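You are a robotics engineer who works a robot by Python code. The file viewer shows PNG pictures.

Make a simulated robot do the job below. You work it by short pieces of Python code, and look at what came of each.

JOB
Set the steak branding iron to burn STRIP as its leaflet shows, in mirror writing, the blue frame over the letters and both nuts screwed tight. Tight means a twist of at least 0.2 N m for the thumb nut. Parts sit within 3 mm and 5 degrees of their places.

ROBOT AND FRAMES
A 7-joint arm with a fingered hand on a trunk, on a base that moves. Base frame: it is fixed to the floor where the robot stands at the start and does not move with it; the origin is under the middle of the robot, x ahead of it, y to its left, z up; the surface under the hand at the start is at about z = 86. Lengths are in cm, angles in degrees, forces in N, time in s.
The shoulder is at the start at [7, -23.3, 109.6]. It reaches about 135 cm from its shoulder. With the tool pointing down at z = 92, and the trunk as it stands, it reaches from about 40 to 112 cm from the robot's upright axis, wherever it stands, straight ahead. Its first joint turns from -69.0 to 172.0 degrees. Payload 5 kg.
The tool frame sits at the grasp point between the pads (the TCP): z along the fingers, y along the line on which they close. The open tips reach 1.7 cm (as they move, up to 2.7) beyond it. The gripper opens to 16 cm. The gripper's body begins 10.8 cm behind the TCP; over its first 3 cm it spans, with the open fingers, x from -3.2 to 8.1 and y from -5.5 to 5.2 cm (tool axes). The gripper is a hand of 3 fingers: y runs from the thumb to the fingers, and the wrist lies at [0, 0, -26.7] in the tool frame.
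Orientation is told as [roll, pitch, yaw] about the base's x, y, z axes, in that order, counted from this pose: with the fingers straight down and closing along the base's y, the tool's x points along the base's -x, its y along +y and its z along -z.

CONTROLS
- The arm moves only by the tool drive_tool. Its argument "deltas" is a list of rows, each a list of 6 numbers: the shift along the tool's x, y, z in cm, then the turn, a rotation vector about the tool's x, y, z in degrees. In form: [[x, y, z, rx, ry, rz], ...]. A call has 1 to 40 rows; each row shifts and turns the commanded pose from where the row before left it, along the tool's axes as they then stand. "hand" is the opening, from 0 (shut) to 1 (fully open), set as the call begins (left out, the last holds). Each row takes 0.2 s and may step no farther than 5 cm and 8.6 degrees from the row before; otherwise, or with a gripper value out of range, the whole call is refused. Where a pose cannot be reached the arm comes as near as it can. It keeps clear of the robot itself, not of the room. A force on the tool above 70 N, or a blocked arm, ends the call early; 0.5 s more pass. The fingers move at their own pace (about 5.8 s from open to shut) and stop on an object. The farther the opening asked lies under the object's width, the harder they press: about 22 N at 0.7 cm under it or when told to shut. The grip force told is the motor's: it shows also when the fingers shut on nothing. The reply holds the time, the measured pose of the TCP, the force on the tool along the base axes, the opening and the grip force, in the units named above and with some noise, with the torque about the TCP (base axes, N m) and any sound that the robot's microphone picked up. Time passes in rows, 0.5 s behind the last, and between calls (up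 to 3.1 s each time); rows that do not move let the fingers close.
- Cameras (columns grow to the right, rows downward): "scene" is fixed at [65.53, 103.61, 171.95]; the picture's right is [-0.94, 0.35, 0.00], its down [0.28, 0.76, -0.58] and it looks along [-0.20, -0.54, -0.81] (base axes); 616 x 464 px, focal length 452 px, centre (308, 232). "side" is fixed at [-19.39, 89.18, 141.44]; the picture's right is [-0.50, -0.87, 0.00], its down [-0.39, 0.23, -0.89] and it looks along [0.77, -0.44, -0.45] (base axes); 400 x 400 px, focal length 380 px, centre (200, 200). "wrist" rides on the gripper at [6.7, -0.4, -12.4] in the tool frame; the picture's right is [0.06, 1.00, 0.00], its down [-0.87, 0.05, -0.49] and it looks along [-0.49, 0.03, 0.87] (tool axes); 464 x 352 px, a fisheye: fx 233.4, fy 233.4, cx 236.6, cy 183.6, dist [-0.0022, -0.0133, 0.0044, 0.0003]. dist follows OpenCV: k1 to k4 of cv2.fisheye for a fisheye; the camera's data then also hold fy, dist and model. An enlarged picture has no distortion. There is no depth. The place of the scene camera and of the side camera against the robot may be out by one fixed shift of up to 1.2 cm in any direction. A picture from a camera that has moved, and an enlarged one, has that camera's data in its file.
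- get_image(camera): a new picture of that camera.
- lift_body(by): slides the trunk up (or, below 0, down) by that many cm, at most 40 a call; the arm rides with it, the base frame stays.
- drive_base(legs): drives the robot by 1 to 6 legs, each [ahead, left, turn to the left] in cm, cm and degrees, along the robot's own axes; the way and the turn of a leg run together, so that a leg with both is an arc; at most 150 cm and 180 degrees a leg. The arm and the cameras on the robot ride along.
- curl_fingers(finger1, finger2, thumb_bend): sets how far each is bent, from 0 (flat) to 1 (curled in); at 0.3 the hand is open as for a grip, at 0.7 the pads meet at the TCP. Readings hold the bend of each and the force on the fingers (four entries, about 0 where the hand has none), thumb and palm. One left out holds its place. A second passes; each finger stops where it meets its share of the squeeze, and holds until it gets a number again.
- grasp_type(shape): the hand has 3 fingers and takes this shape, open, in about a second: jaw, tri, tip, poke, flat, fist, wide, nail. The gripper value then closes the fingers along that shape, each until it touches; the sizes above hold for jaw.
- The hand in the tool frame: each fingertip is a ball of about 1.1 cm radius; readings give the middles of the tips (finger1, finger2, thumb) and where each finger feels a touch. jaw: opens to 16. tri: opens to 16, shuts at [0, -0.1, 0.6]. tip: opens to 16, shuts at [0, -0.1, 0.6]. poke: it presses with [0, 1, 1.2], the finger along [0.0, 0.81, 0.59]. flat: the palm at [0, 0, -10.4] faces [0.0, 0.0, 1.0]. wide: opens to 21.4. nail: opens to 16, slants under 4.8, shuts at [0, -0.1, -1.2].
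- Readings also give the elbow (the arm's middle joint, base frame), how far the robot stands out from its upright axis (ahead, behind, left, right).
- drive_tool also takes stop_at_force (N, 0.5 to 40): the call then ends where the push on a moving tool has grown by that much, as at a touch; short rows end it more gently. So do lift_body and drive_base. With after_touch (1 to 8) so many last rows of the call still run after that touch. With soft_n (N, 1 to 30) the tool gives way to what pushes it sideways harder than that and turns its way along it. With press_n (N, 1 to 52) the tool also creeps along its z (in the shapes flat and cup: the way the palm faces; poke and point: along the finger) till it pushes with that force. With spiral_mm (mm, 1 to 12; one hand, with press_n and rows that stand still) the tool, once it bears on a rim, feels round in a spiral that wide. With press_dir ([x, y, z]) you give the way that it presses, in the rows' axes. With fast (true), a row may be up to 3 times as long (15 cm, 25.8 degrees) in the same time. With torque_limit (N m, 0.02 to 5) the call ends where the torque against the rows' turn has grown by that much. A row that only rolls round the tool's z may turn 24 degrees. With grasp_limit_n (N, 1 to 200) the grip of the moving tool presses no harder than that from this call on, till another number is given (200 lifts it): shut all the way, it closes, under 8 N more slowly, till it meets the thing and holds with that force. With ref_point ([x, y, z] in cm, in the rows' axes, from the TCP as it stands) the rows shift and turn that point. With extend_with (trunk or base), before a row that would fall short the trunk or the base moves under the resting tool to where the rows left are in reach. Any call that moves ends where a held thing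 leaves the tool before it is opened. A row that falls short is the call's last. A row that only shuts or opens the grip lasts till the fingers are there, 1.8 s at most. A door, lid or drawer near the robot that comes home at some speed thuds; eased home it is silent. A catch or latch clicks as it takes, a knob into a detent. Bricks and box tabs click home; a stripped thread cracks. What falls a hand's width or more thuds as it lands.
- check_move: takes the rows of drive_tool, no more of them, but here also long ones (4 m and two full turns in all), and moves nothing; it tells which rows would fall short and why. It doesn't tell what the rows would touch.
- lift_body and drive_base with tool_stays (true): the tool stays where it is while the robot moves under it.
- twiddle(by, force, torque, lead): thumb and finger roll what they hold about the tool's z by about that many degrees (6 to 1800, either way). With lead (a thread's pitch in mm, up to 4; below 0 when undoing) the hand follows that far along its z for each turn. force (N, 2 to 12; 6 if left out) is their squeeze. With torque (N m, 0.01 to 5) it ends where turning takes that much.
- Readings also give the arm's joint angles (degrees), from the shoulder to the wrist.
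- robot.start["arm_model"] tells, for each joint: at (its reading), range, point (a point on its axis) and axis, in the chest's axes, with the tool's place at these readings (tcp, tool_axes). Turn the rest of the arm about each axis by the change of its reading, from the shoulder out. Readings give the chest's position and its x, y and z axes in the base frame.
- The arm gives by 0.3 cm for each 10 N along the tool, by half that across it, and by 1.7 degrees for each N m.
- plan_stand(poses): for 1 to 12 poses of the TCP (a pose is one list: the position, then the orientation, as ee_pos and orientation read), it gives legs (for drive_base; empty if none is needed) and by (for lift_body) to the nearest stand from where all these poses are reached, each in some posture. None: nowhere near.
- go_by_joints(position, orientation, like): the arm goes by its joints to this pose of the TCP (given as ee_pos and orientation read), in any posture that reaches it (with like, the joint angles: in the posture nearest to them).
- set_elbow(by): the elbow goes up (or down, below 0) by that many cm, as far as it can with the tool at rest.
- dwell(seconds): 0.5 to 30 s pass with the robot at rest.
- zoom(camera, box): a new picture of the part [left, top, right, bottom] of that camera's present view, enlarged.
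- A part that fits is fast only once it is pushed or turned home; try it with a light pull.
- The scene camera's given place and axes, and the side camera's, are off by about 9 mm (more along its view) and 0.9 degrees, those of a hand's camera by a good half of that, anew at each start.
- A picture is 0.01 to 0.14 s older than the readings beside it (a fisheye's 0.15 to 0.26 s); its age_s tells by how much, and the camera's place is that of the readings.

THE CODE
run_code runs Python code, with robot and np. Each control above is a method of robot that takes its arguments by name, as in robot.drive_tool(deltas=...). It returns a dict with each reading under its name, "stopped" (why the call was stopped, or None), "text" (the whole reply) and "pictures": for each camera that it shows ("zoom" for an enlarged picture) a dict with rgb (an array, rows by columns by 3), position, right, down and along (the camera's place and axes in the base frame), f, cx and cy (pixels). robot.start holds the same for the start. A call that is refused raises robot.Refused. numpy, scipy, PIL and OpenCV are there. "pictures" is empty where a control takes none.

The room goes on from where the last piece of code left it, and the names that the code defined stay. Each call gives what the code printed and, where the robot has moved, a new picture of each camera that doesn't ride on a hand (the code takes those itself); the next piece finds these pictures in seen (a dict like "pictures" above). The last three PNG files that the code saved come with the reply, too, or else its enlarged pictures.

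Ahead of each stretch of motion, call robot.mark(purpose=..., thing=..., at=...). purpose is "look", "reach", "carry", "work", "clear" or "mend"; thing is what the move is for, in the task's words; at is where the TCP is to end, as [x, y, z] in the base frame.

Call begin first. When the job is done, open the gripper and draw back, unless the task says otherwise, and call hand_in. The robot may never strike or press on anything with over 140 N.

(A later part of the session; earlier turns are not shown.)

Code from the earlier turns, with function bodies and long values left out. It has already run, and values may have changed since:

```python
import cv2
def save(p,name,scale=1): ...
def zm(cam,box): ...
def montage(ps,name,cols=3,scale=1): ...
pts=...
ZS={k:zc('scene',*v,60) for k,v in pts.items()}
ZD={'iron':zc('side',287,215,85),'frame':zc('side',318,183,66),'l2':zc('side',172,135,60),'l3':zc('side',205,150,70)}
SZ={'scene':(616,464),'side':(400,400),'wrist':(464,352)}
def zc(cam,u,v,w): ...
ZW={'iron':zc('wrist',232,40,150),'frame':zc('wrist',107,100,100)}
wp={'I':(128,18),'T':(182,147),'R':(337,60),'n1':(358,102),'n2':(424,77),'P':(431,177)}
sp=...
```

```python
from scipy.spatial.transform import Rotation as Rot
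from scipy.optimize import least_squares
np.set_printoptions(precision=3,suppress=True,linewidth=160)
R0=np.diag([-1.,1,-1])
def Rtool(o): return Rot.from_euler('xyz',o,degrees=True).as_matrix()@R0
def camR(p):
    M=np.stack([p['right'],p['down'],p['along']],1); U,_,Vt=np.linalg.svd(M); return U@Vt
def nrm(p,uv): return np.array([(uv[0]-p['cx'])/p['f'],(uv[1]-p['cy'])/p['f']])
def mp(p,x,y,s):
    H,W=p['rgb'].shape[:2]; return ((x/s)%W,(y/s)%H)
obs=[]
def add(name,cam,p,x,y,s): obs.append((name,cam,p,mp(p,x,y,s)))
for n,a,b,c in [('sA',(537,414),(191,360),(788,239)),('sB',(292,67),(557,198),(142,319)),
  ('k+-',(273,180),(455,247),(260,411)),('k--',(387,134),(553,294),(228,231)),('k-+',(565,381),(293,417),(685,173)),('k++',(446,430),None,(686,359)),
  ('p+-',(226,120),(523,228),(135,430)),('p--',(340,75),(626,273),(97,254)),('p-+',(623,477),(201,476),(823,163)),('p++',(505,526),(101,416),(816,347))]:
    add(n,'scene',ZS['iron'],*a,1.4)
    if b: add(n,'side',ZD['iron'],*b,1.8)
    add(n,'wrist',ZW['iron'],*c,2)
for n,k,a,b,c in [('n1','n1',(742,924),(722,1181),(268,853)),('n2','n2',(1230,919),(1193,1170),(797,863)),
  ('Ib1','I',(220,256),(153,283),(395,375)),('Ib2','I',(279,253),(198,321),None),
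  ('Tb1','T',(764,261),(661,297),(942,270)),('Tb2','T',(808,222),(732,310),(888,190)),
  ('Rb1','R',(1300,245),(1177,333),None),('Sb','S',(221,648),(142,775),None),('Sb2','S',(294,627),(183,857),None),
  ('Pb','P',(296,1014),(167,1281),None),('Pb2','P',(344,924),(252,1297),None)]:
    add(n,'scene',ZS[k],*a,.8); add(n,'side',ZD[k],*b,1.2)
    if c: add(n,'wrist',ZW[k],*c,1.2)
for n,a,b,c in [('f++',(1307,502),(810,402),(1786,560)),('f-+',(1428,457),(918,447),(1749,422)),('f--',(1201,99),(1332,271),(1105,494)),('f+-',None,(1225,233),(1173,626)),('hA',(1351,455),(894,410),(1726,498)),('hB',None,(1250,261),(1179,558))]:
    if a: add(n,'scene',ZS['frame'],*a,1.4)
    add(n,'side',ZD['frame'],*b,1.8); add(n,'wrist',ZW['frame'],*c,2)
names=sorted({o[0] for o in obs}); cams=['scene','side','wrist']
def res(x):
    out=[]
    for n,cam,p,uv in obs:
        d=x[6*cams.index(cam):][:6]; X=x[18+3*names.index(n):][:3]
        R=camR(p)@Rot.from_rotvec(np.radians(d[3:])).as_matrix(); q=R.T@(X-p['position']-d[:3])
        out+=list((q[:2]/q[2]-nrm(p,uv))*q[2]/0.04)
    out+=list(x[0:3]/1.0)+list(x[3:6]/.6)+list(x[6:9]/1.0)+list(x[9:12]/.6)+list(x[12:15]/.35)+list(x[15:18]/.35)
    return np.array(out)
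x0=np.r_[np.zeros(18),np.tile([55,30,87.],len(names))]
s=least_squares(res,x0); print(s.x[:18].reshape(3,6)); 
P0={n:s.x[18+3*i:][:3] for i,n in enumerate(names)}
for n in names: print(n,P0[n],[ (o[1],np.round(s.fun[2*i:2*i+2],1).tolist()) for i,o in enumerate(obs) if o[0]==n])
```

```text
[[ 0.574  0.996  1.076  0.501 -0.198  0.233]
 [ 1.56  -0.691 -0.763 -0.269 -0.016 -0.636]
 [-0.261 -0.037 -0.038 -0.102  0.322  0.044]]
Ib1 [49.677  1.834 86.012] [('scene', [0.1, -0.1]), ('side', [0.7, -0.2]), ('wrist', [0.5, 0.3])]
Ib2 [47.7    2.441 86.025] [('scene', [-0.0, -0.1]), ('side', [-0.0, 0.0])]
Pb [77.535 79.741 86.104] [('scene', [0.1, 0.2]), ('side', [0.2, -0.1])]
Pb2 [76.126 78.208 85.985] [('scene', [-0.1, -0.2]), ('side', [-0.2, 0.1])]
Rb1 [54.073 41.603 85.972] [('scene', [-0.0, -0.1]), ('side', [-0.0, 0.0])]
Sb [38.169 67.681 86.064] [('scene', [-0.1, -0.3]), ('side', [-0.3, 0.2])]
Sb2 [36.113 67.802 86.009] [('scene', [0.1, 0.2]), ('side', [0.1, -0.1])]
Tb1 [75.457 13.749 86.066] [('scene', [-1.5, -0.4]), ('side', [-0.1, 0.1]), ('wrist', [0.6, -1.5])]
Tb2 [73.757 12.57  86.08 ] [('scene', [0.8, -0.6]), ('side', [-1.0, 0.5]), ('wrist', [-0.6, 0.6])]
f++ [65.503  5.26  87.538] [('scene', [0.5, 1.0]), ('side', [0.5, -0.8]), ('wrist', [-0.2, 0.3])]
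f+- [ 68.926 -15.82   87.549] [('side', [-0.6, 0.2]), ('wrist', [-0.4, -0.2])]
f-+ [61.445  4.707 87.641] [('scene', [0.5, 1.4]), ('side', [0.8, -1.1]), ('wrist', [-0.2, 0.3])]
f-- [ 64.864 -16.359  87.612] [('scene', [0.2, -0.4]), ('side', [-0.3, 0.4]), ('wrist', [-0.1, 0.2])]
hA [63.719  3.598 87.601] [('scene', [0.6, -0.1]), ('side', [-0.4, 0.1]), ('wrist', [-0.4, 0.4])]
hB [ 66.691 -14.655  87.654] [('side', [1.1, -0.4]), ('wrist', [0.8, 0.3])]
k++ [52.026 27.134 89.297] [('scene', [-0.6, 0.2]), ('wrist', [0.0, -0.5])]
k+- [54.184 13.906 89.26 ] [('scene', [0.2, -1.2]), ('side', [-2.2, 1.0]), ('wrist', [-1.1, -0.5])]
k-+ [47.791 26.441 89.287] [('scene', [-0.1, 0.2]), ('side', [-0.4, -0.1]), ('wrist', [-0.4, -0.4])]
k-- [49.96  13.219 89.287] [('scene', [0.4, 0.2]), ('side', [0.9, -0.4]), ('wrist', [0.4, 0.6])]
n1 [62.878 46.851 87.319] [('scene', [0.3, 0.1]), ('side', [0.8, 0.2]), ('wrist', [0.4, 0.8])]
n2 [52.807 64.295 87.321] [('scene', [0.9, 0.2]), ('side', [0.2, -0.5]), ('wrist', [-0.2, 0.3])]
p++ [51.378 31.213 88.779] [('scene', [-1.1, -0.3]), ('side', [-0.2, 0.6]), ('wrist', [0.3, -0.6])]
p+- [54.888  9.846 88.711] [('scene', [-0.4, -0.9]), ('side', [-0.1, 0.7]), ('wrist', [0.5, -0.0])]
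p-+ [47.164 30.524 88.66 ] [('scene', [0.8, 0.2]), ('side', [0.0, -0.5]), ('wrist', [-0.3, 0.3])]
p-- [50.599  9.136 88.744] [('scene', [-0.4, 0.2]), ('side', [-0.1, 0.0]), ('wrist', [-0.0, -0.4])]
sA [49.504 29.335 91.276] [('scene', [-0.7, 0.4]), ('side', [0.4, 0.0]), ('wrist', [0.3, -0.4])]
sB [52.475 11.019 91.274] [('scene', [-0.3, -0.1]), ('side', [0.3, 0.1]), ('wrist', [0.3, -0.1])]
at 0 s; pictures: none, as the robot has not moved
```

```python
from scipy.ndimage import map_coordinates, gaussian_filter
CAL={c:s.x[6*i:6*i+6].copy() for i,c in enumerate(cams)}
def campose(p,cam):
    d=CAL[cam]; return camR(p)@Rot.from_rotvec(np.radians(d[3:])).as_matrix(), p['position']+d[:3]
def proj(p,Rc,tc,X):
    q=(np.atleast_2d(X)-tc)@Rc
    return np.c_[p['f']*q[:,0]/q[:,2]+p['cx'],p['f']*q[:,1]/q[:,2]+p['cy']]
def backz(p,Rc,tc,uv,z):
    d=Rc@np.r_[nrm(p,uv),1]; return tc+d*(z-tc[2])/d[2]
def Rz(a): return Rot.from_euler('z',a,degrees=True).as_matrix()
def rect(x0,x1,y0,y1,z): 
    c=[(x0,y0,z),(x1,y0,z),(x1,y1,z),(x0,y1,z)]; return [(c[i],c[(i+1)%4]) for i in range(4)]
def poly(c,z): return [((*c[i],z),(*c[(i+1)%len(c)],z)) for i in range(len(c))]
LD=dict(a=1.3,b=1.03,h=2.3,c=1.62,hf=.5,gx=1.08,gy=.8,w=.36,hg=2.65)
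def letter(k,D):
    a,b,h,c,hf,gx,gy,w,hg=[D[q] for q in 'a b h c hf gx gy w hg'.split()]
    E=rect(-a,a,-b,b,h)+rect(-c,c,-b,b,0)
    for sx in(-1,1):
        E+=[((sx*c,-b,hf),(sx*c,b,hf))]
        for sy in(-1,1): E+=[((sx*a,sy*b,hf),(sx*a,sy*b,h)),((sx*c,sy*b,0),(sx*c,sy*b,hf)),((sx*a,sy*b,hf),(sx*c,sy*b,hf))]
    u=w/2
    if k=='I': E+=rect(-gx,gx,-u,u,hg)
    if k=='T': E+=poly([(gx,-gy),(gx,gy),(gx-w,gy),(gx-w,u),(-gx,u),(-gx,-u),(gx-w,-u),(gx-w,-gy)],hg)
    if k=='P': E+=poly([(gx,-gy),(gx,gy),(-u,gy),(-u,-gy+w),(-gx,-gy+w),(-gx,-gy)],hg)+rect(u,gx-w,-gy+w,gy-w,hg)
    if k=='R': E+=poly([(-gx,-gy+w),(-gx,-gy),(gx,-gy),(gx,gy),(-u,gy)],hg)[:4]+rect(u,gx-w,-gy+w,gy-w,hg)
    if k=='S': E+=poly([(gx,-gy),(gx,gy),(gx-w,gy),(gx-w,-gy+w),(u,-gy+w),(u,gy),(-gx,gy),(-gx,-gy),(-gx+w,-gy),(-gx+w,gy-w),(-u,gy-w),(-u,-gy)],hg)
    B=[((-a,-b,0),(a,b,h)),((-c,-b,0),(c,b,hf)),((-a+.1,-b+.1,0),(a-.1,b-.1,h+.13))]
    return np.array(E,float),np.array(B,float)
def hidden(X,c,B,eps=.012):
    d=c-X; hid=np.zeros(len(X),bool)
    for lo,hi in B:
        with np.errstate(divide='ignore',invalid='ignore'):
            t0=(lo+eps-X)/d; t1=(hi-eps-X)/d
        tn=np.minimum(t0,t1).max(1); tf=np.maximum(t0,t1).min(1)
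        hid|=(tn<tf)&(tf>0)
    return hid
def samples(E,step):
    idx=[];t=[]
    for i,(a,b) in enumerate(E):
        n=max(1,int(np.linalg.norm(b-a)/step)); idx+=[i]*n; t+=list((np.arange(n)+1)/(n+1))
    return np.array(idx),np.array(t)[:,None]
def pts_of(E,idx,t): return E[idx,0]*(1-t)+E[idx,1]*t
def match(p,Rc,tc,E,B,Ro,to,rng,step=.15,thr=4,mask=None):
    if 'sm' not in p: p['sm']=gaussian_filter(np.asarray(p['rgb'],float),(.8,.8,0))
    idx,t=samples(E,step); X=pts_of(E,idx,t)
    ok=~hidden(X,Ro.T@(tc-to),B); idx,t,X=idx[ok],t[ok],X[ok]
    uv=proj(p,Rc,tc,X@Ro.T+to); uv2=proj(p,Rc,tc,pts_of(E,idx,t+.01)@Ro.T+to)
    d=uv2-uv; d/=np.linalg.norm(d,axis=1)[:,None]+1e-12; n=np.c_[-d[:,1],d[:,0]]
    H,W=p['rgb'].shape[:2]; ss=np.arange(-rng-1,rng+1.01,.25)
    G=0
    for o in(-1.5,0,1.5):
        Q=uv[:,None]+n[:,None]*ss[None,:,None]+d[:,None]*o
        G=G+np.stack([map_coordinates(p['sm'][...,c],[Q[...,1]-.5,Q[...,0]-.5],order=1,mode='nearest') for c in range(3)],-1)/3
    g=np.linalg.norm(G[:,8:]-G[:,:-8],axis=2)/2; s2=ss[4:-4]
    pk=np.zeros_like(g,bool); pk[:,1:-1]=(g[:,1:-1]>=g[:,:-2])&(g[:,1:-1]>g[:,2:])
    sc=np.where(pk&(g>thr),np.sqrt(g)*np.exp(-.5*(s2/(rng*.7))**2),0); j=sc.argmax(1)
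    ok=(sc.max(1)>0)&(uv[:,0]>3)&(uv[:,0]<W-3)&(uv[:,1]>3)&(uv[:,1]<H-3)
    m=uv+n*s2[j][:,None]
    if mask is not None: ok&=mask(m,X)
    return dict(idx=idx[ok],t=t[ok],n=n[ok],m=m[ok])
def eres(p,Rc,tc,E,Ro,to,M):
    if len(M['idx'])==0: return np.zeros(0)
    return ((proj(p,Rc,tc,pts_of(E,M['idx'],M['t'])@Ro.T+to)-M['m'])*M['n']).sum(1)
def draw(p,Rc,tc,E,B,Ro,to,im=None,col=(255,0,0),sc=2,step=.06):
    if im is None: im=cv2.resize(np.asarray(p['rgb']).astype(np.uint8),None,fx=sc,fy=sc,interpolation=cv2.INTER_CUBIC)
    idx,t=samples(E,step); X=pts_of(E,idx,t); X=X[~hidden(X,Ro.T@(tc-to),B)]
    for u,v in proj(p,Rc,tc,X@Ro.T+to)*sc:
        if 0<=u<im.shape[1]-1 and 0<=v<im.shape[0]-1: im[int(v-.5):int(v-.5)+2,int(u-.5):int(u-.5)+2]=col
    return im
# first guesses from the glyphs in the scene view: bottom middle -> top middle
gl={'I':((243,137),(242,176)),'T':((701,142),(745,167)),'R':((1270,155),(1197,166)),'S':((259,563),(232,497)),'P':((193,876),(274,920))}
LP={}
for k,(a,b) in gl.items():
    Rc,tc=campose(ZS[k],'scene'); A=backz(ZS[k],Rc,tc,mp(ZS[k],*a,.8),88.68); Bq=backz(ZS[k],Rc,tc,mp(ZS[k],*b,.8),88.68)
    LP[k]=np.r_[(A+Bq)[:2]/2,86.03,np.degrees(np.arctan2(*(Bq-A)[1::-1]))]; print(k,LP[k],np.linalg.norm(Bq-A))
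ims=[]
for k in gl:
    for cam,Z in(('scene',ZS),('side',ZD)):
        im=draw(Z[k],*campose(Z[k],cam),*letter(k,LD),Rz(LP[k][3]),LP[k][:3]); h,w=im.shape[:2]; ims.append(im[h//2-260:h//2+260,w//2-260:w//2+260])
montage(ims,'a.png',4,.8)
```

```text
I [48.067  0.229 86.03  73.502] 2.0935102217462314
T [ 75.588  11.426  86.03  125.068] 1.9718379718633066
R [55.335 40.036 86.03  -9.937] 2.0978801644666523
S [ 36.976  65.97   86.03  -95.26 ] 1.9960244031246874
P [ 77.945  77.653  86.03  133.646] 2.1088726084640608
at 0 s; pictures: a.png
```

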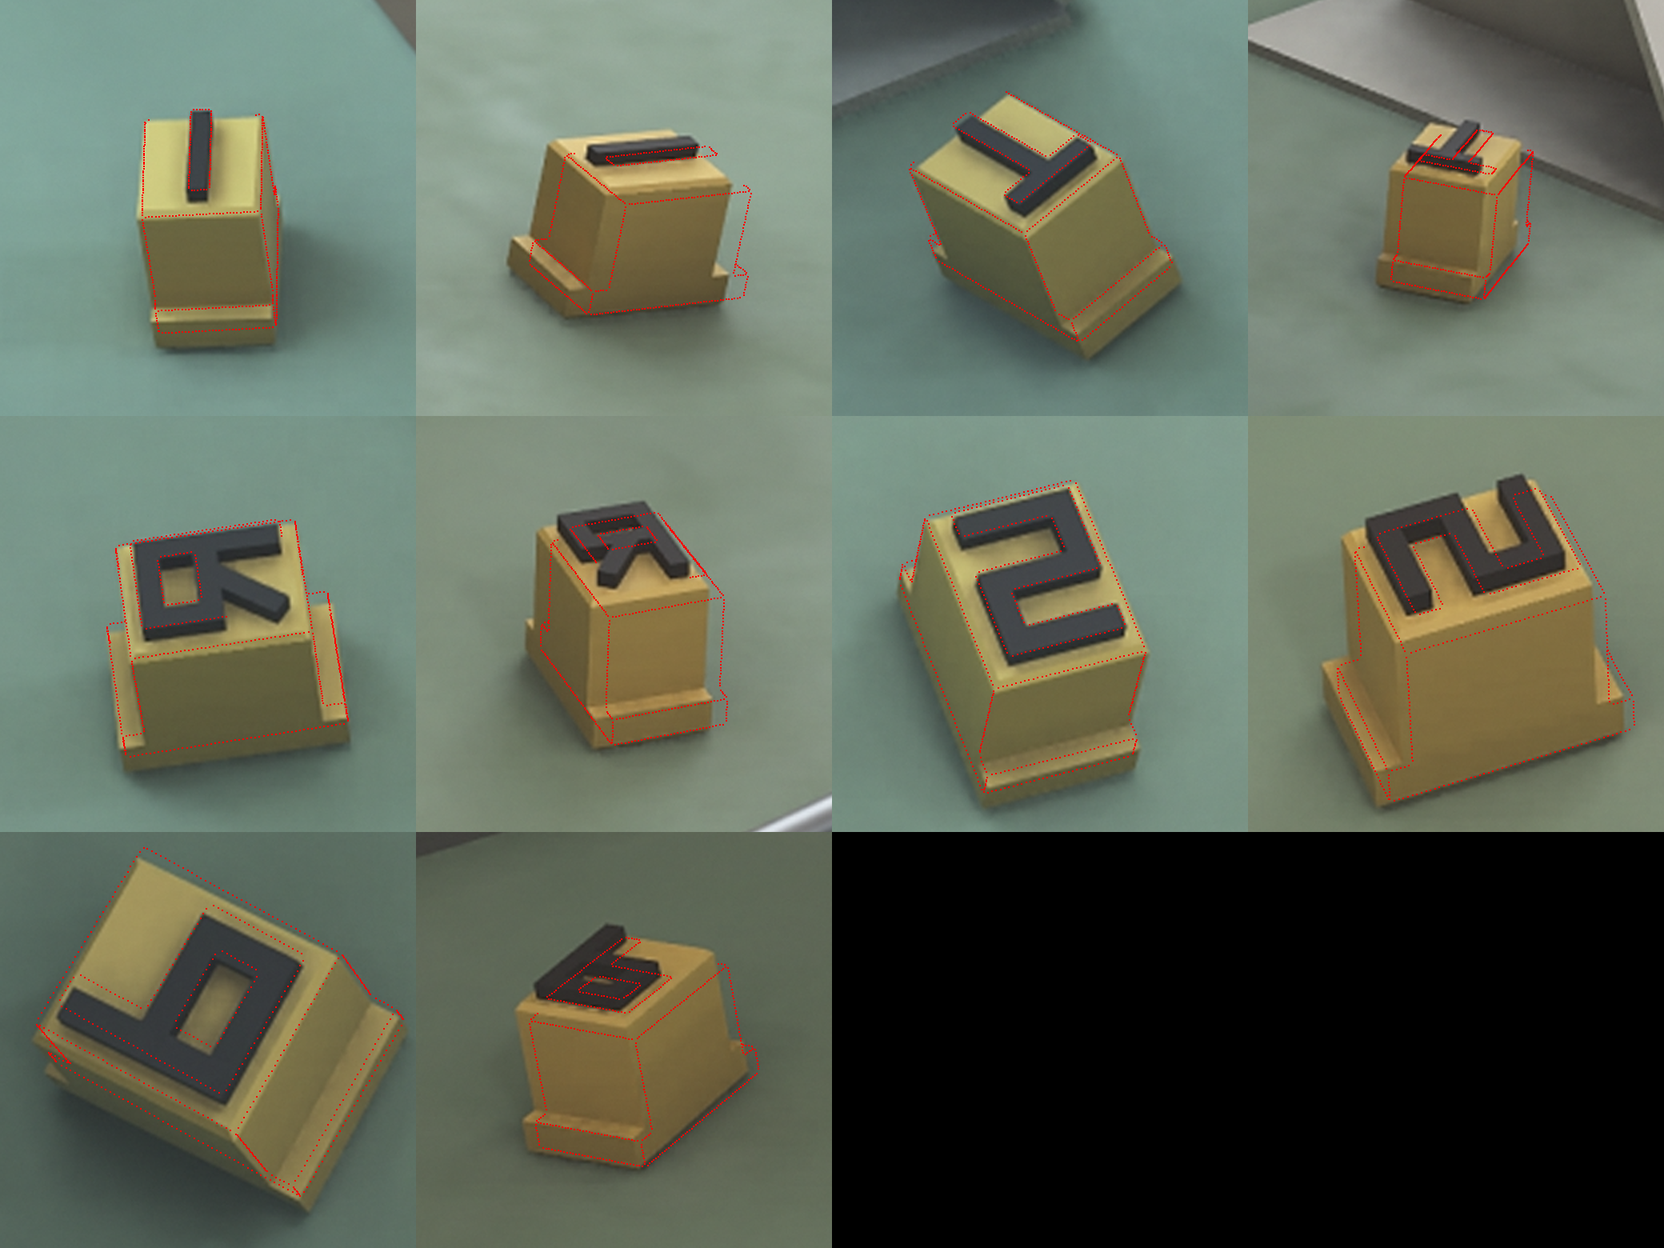

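```python
def circ(x,y,r,z,n=16): return poly([(x+r*np.cos(t),y+r*np.sin(t)) for t in np.arange(n)*2*np.pi/n],z)
def iron(D):
    E=rect(-D['kx'],D['kx'],-D['ky'],D['ky'],0)+rect(-D['px'],D['px'],-D['py'],D['py'],D['pz'])
    for i in range(-2,3): E+=rect(-D['ox'],D['ox'],i*D['pitch']-D['oy'],i*D['pitch']+D['oy'],0)
    B=[((-D['kx'],-D['ky'],-1),(D['kx'],D['ky'],0))]
    for sg in(-1,1):
        y=sg*D['sy']; E+=circ(0,y,D['sr'],D['sz'])+circ(0,y,D['cr'],D['cz'],24)
        B+=[((-.42,y-.42,0),(.42,y+.42,D['sz']-.05)),((-.8,y-.8,-1),(.8,y+.8,D['cz']-.02))]
    return np.array(E,float),np.array(B,float)
def frame(D):
    E=rect(-D['x'],D['x'],-D['y'],D['y'],0)+rect(-D['x'],D['x'],-D['y'],D['y'],-D['t'])+rect(-D['wx'],D['wx'],-D['wy'],D['wy'],0)
    for sg in(-1,1): E+=rect(-D['h'],D['h'],sg*D['hy']-D['h2'],sg*D['hy']+D['h2'],0)
    return np.array(E,float),np.array([((-D['x'],-D['y'],-D['t']),(D['x'],D['y'],0))],float)
def nut(D):
    return np.array(circ(0,0,D['r'],0,40)+circ(0,0,D['ri'],0,20),float),np.zeros((0,2,3))
LD.update(h=2.55,hg=2.92,c=1.7,hf=.55)
DIM={'L':LD,'iron':dict(kx=2.14,ky=6.7,px=2.14,py=10.83,pz=-.56,ox=1.75,oy=1.12,pitch=2.5,sy=9.28,sr=.3,sz=2.,cr=.85,cz=.05),
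     'frame':dict(x=2.05,y=10.68,t=.45,wx=1.4,wy=6.15,h=.45,h2=.45,hy=9.26),'nut':dict(r=1.3,ri=.4)}
def model(k,DIM):
    if k in 'STRIP': return letter(k,DIM['L'])
    if k=='iron': return iron(DIM['iron'])
    if k=='frame': return frame(DIM['frame'])
    return nut(DIM['nut'])
for k,(a,b) in gl.items():
    Rc,tc=campose(ZS[k],'scene'); A=backz(ZS[k],Rc,tc,mp(ZS[k],*a,.8),88.95); Bq=backz(ZS[k],Rc,tc,mp(ZS[k],*b,.8),88.95); LP[k][:2]=(A+Bq)[:2]/2
POSE={k:v.copy() for k,v in LP.items()}
POSE['iron']=np.array([50.99,20.18,89.28,9.25]); POSE['frame']=np.array([65.19,-5.54,87.6,9.2]); POSE['n1']=np.r_[P0['n1'],0]; POSE['n2']=np.r_[P0['n2'],0]
CAL['wrist'][:3]=camR(ZW['iron']).T@CAL['wrist'][:3]
def campose(p,cam,C=None,G=None):
    d=(C or CAL)[cam]
    if 'R' not in p: p['R']=camR(p)
    R=p['R']; Rc=R@Rot.from_rotvec(np.radians(d[3:])).as_matrix(); tc=p['position']+(R@d[:3] if cam=='wrist' else d[:3])
    if G is not None: Rc=Rot.from_rotvec(np.radians(G[3:])).as_matrix()@Rc; tc=tc+G[:3]
    return Rc,tc
def colmask(p,fn,rad=4):
    m=fn(np.asarray(p['rgb'],float)); m=cv2.dilate(m.astype(np.uint8),np.ones((2*rad+1,2*rad+1),np.uint8)); H,W=m.shape
    return lambda uv,X: m[np.clip(uv[:,1].astype(int),0,H-1),np.clip(uv[:,0].astype(int),0,W-1)]>0
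yel=lambda I:(I[...,0]>I[...,2]*1.35)&(I[...,0]>I[...,1]*.93)&(I[...,1]>40)
blu=lambda I:(I[...,2]>I[...,0]*1.35)&(I[...,2]>I[...,1]*1.15)
VIEWS=[]  # (pose key, model key, cam, picture, group)
for k in POSE:
    for cam,Z in(('scene',ZS),('side',ZD),('wrist',ZW)):
        if k in Z: VIEWS.append((k,k,cam,Z[k],'w0' if cam=='wrist' else None))
GRP={'w0':np.zeros(6)}
import copy
def joint(views,poses,dims=(),cals=(),grps=(),rngs=(6,4,2.5,2),gs=(.04,.08),verbose=True):
    def pack(): return np.concatenate([POSE[k] for k in poses]+[list(DIM[d].values()) for d in dims]+[CAL[c] for c in cals]+[GRP[g] for g in grps])
    def unpack(x):
        i=0
        for k in poses: POSE[k]=x[i:i+4].copy(); i+=4
        for d in dims:
            for q in DIM[d]: DIM[d][q]=x[i]; i+=1
        for c in cals: CAL[c]=x[i:i+6].copy(); i+=6
        for g in grps: GRP[g]=x[i:i+6].copy(); i+=6
    tags=sum([[('p',k)]*4 for k in poses]+[[('d',d)]*len(DIM[d]) for d in dims]+[[('c',c)]*6 for c in cals]+[[('g',g)]*6 for g in grps],[])
    dk=lambda m:'L' if m in 'STRIP' else m if m in('iron','frame') else 'nut'
    x00=pack(); sig=np.concatenate([[3,3,3,20]]*len(poses)+[[.2]*len(DIM[d]) for d in dims]+[[.35]*3+[.35]*3 if c=='wrist' else [1.]*3+[.6]*3 for c in cals]+[[gs[0]]*3+[gs[1]]*3]*len(grps))
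    mu=np.array([0 if t[0] in 'cg' else v for t,v in zip(tags,x00)])
    def vr(v,M):
        k,m,cam,p,g=v; return eres(p,*campose(p,cam,G=GRP.get(g)),model(m,DIM)[0],Rz(POSE[k][3]),POSE[k][:3],M)
    for rng in rngs:
        Ms=[]
        for k,m,cam,p,g in views:
            mask=colmask(p,yel) if m in 'STRIP' else colmask(p,blu,2) if m=='frame' else None
            Ms.append(match(p,*campose(p,cam,G=GRP.get(g)),*model(m,DIM),Rz(POSE[k][3]),POSE[k][:3],rng,step=.15 if m not in('iron','frame') else .3,mask=mask,thr=3))
        for it in range(3):
            x=pack(); H=np.diag(1/sig**2); b=(x-mu)/sig**2
            for v,M in zip(views,Ms):
                r=vr(v,M); cols=[i for i,t in enumerate(tags) if t in(('p',v[0]),('d',dk(v[1])),('c',v[2]),('g',v[4]))]
                J=np.zeros((len(r),len(cols)))
                for j,i in enumerate(cols):
                    y=x.copy(); y[i]+=1e-3; unpack(y); J[:,j]=(vr(v,M)-r)/1e-3
                unpack(x); w=1/(1+(r/(rng*.4))**2)/9
                H[np.ix_(cols,cols)]+=J.T@(J*w[:,None]); b[cols]+=J.T@(r*w)
            unpack(x-np.linalg.solve(H,b))
    if verbose:
        print([(v[0],v[2],len(M['idx']),round(float(np.median(np.abs(vr(v,M)))),2)) for v,M in zip(views,Ms) if len(M['idx'])])
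        for k in poses: print(k,POSE[k])
        for d in dims: print(d,{q:round(float(v),3) for q,v in DIM[d].items()})
        for c in cals: print(c,CAL[c])
        for g in grps: print(g,GRP[g])
    return np.sqrt(np.diag(np.linalg.inv(H)))
def show(views,name,cols=3,scale=1,crop=None):
    ims=[]
    for k,m,cam,p,g in views:
        cp=campose(p,cam,G=GRP.get(g)); im=draw(p,*cp,*model(m,DIM),Rz(POSE[k][3]),POSE[k][:3])
        if crop:
            u,v=(proj(p,*cp,POSE[k][:3]+[0,0,1.3*(m in 'STRIP')])[0]*2).astype(int); im=im[max(0,v-crop):v+crop,max(0,u-crop):u+crop]
        ims.append(im)
    montage(ims,name,cols,scale)
import time; t=time.time()
joint(VIEWS,list(POSE),rngs=(8,5),verbose=False)
joint(VIEWS,list(POSE),list(DIM),cams,rngs=(5,4,3,2)); print(time.time()-t)
show([v for v in VIEWS if v[0] in 'STRIP'],'a.png',5,.7,240)
show([v for v in VIEWS if v[0] in('iron',)],'b.png',2,.8)
show([v for v in VIEWS if v[0] in('frame',)],'c.png',2,.8)
```

```text
[('I', 'scene', 175, 0.27), ('I', 'side', 141, 0.23), ('I', 'wrist', 182, 0.24), ('T', 'scene', 153, 0.02), ('T', 'side', 187, 0.21), ('T', 'wrist', 200, 0.24), ('R', 'scene', 198, 0.21), ('R', 'side', 144, 0.21), ('R', 'wrist', 182, 0.2), ('S', 'scene', 190, 0.18), ('S', 'side', 192, 0.18), ('P', 'scene', 190, 0.23), ('P', 'side', 141, 0.2), ('P', 'wrist', 139, 0.2), ('iron', 'scene', 430, 0.45), ('iron', 'side', 423, 0.23), ('iron', 'wrist', 435, 0.28), ('frame', 'scene', 211, 0.24), ('frame', 'side', 356, 0.21), ('frame', 'wrist', 363, 0.21), ('n1', 'scene', 58, 0.19), ('n1', 'side', 60, 0.18), ('n1', 'wrist', 59, 0.2), ('n2', 'scene', 58, 0.22), ('n2', 'side', 58, 0.19), ('n2', 'wrist', 59, 0.24)]
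I [48.394  0.593 85.894 71.946]
T [ 75.803  11.809  85.891 124.691]
R [ 55.589  40.373  85.94  -11.134]
S [ 37.204  66.237  85.975 -94.948]
P [ 78.158  77.972  85.97  135.461]
iron [51.194 20.193 89.145  9.265]
frame [65.44  -5.619 87.409  9.235]
n1 [ 63.071  46.945  87.212 -28.498]
n2 [ 52.976  64.405  87.237 -28.347]
L {'a': 1.292, 'b': 1.053, 'h': 2.535, 'c': 1.65, 'hf': 0.57, 'gx': 1.071, 'gy': 0.812, 'w': 0.392, 'hg': 2.9}
iron {'kx': 2.181, 'ky': 6.692, 'px': 2.161, 'py': 10.869, 'pz': -0.583, 'ox': 1.691, 'oy': 1.15, 'pitch': 2.469, 'sy': 9.313, 'sr': 0.283, 'sz': 2.007, 'cr': 0.787, 'cz': 0.115}
frame {'x': 2.072, 'y': 10.688, 't': 0.46, 'wx': 1.36, 'wy': 6.122, 'h': 0.464, 'h2': 0.463, 'hy': 9.304}
nut {'r': 1.33, 'ri': 0.428}
scene [ 0.568  1.104  1.216  0.417 -0.294  0.207]
side [ 1.761 -0.564 -0.507 -0.431  0.009 -0.654]
wrist [-0.054 -0.31  -0.089 -0.439  0.392  0.048]
1.9562335014343262
at 0 s; pictures: a.png, b.png, c.png
```

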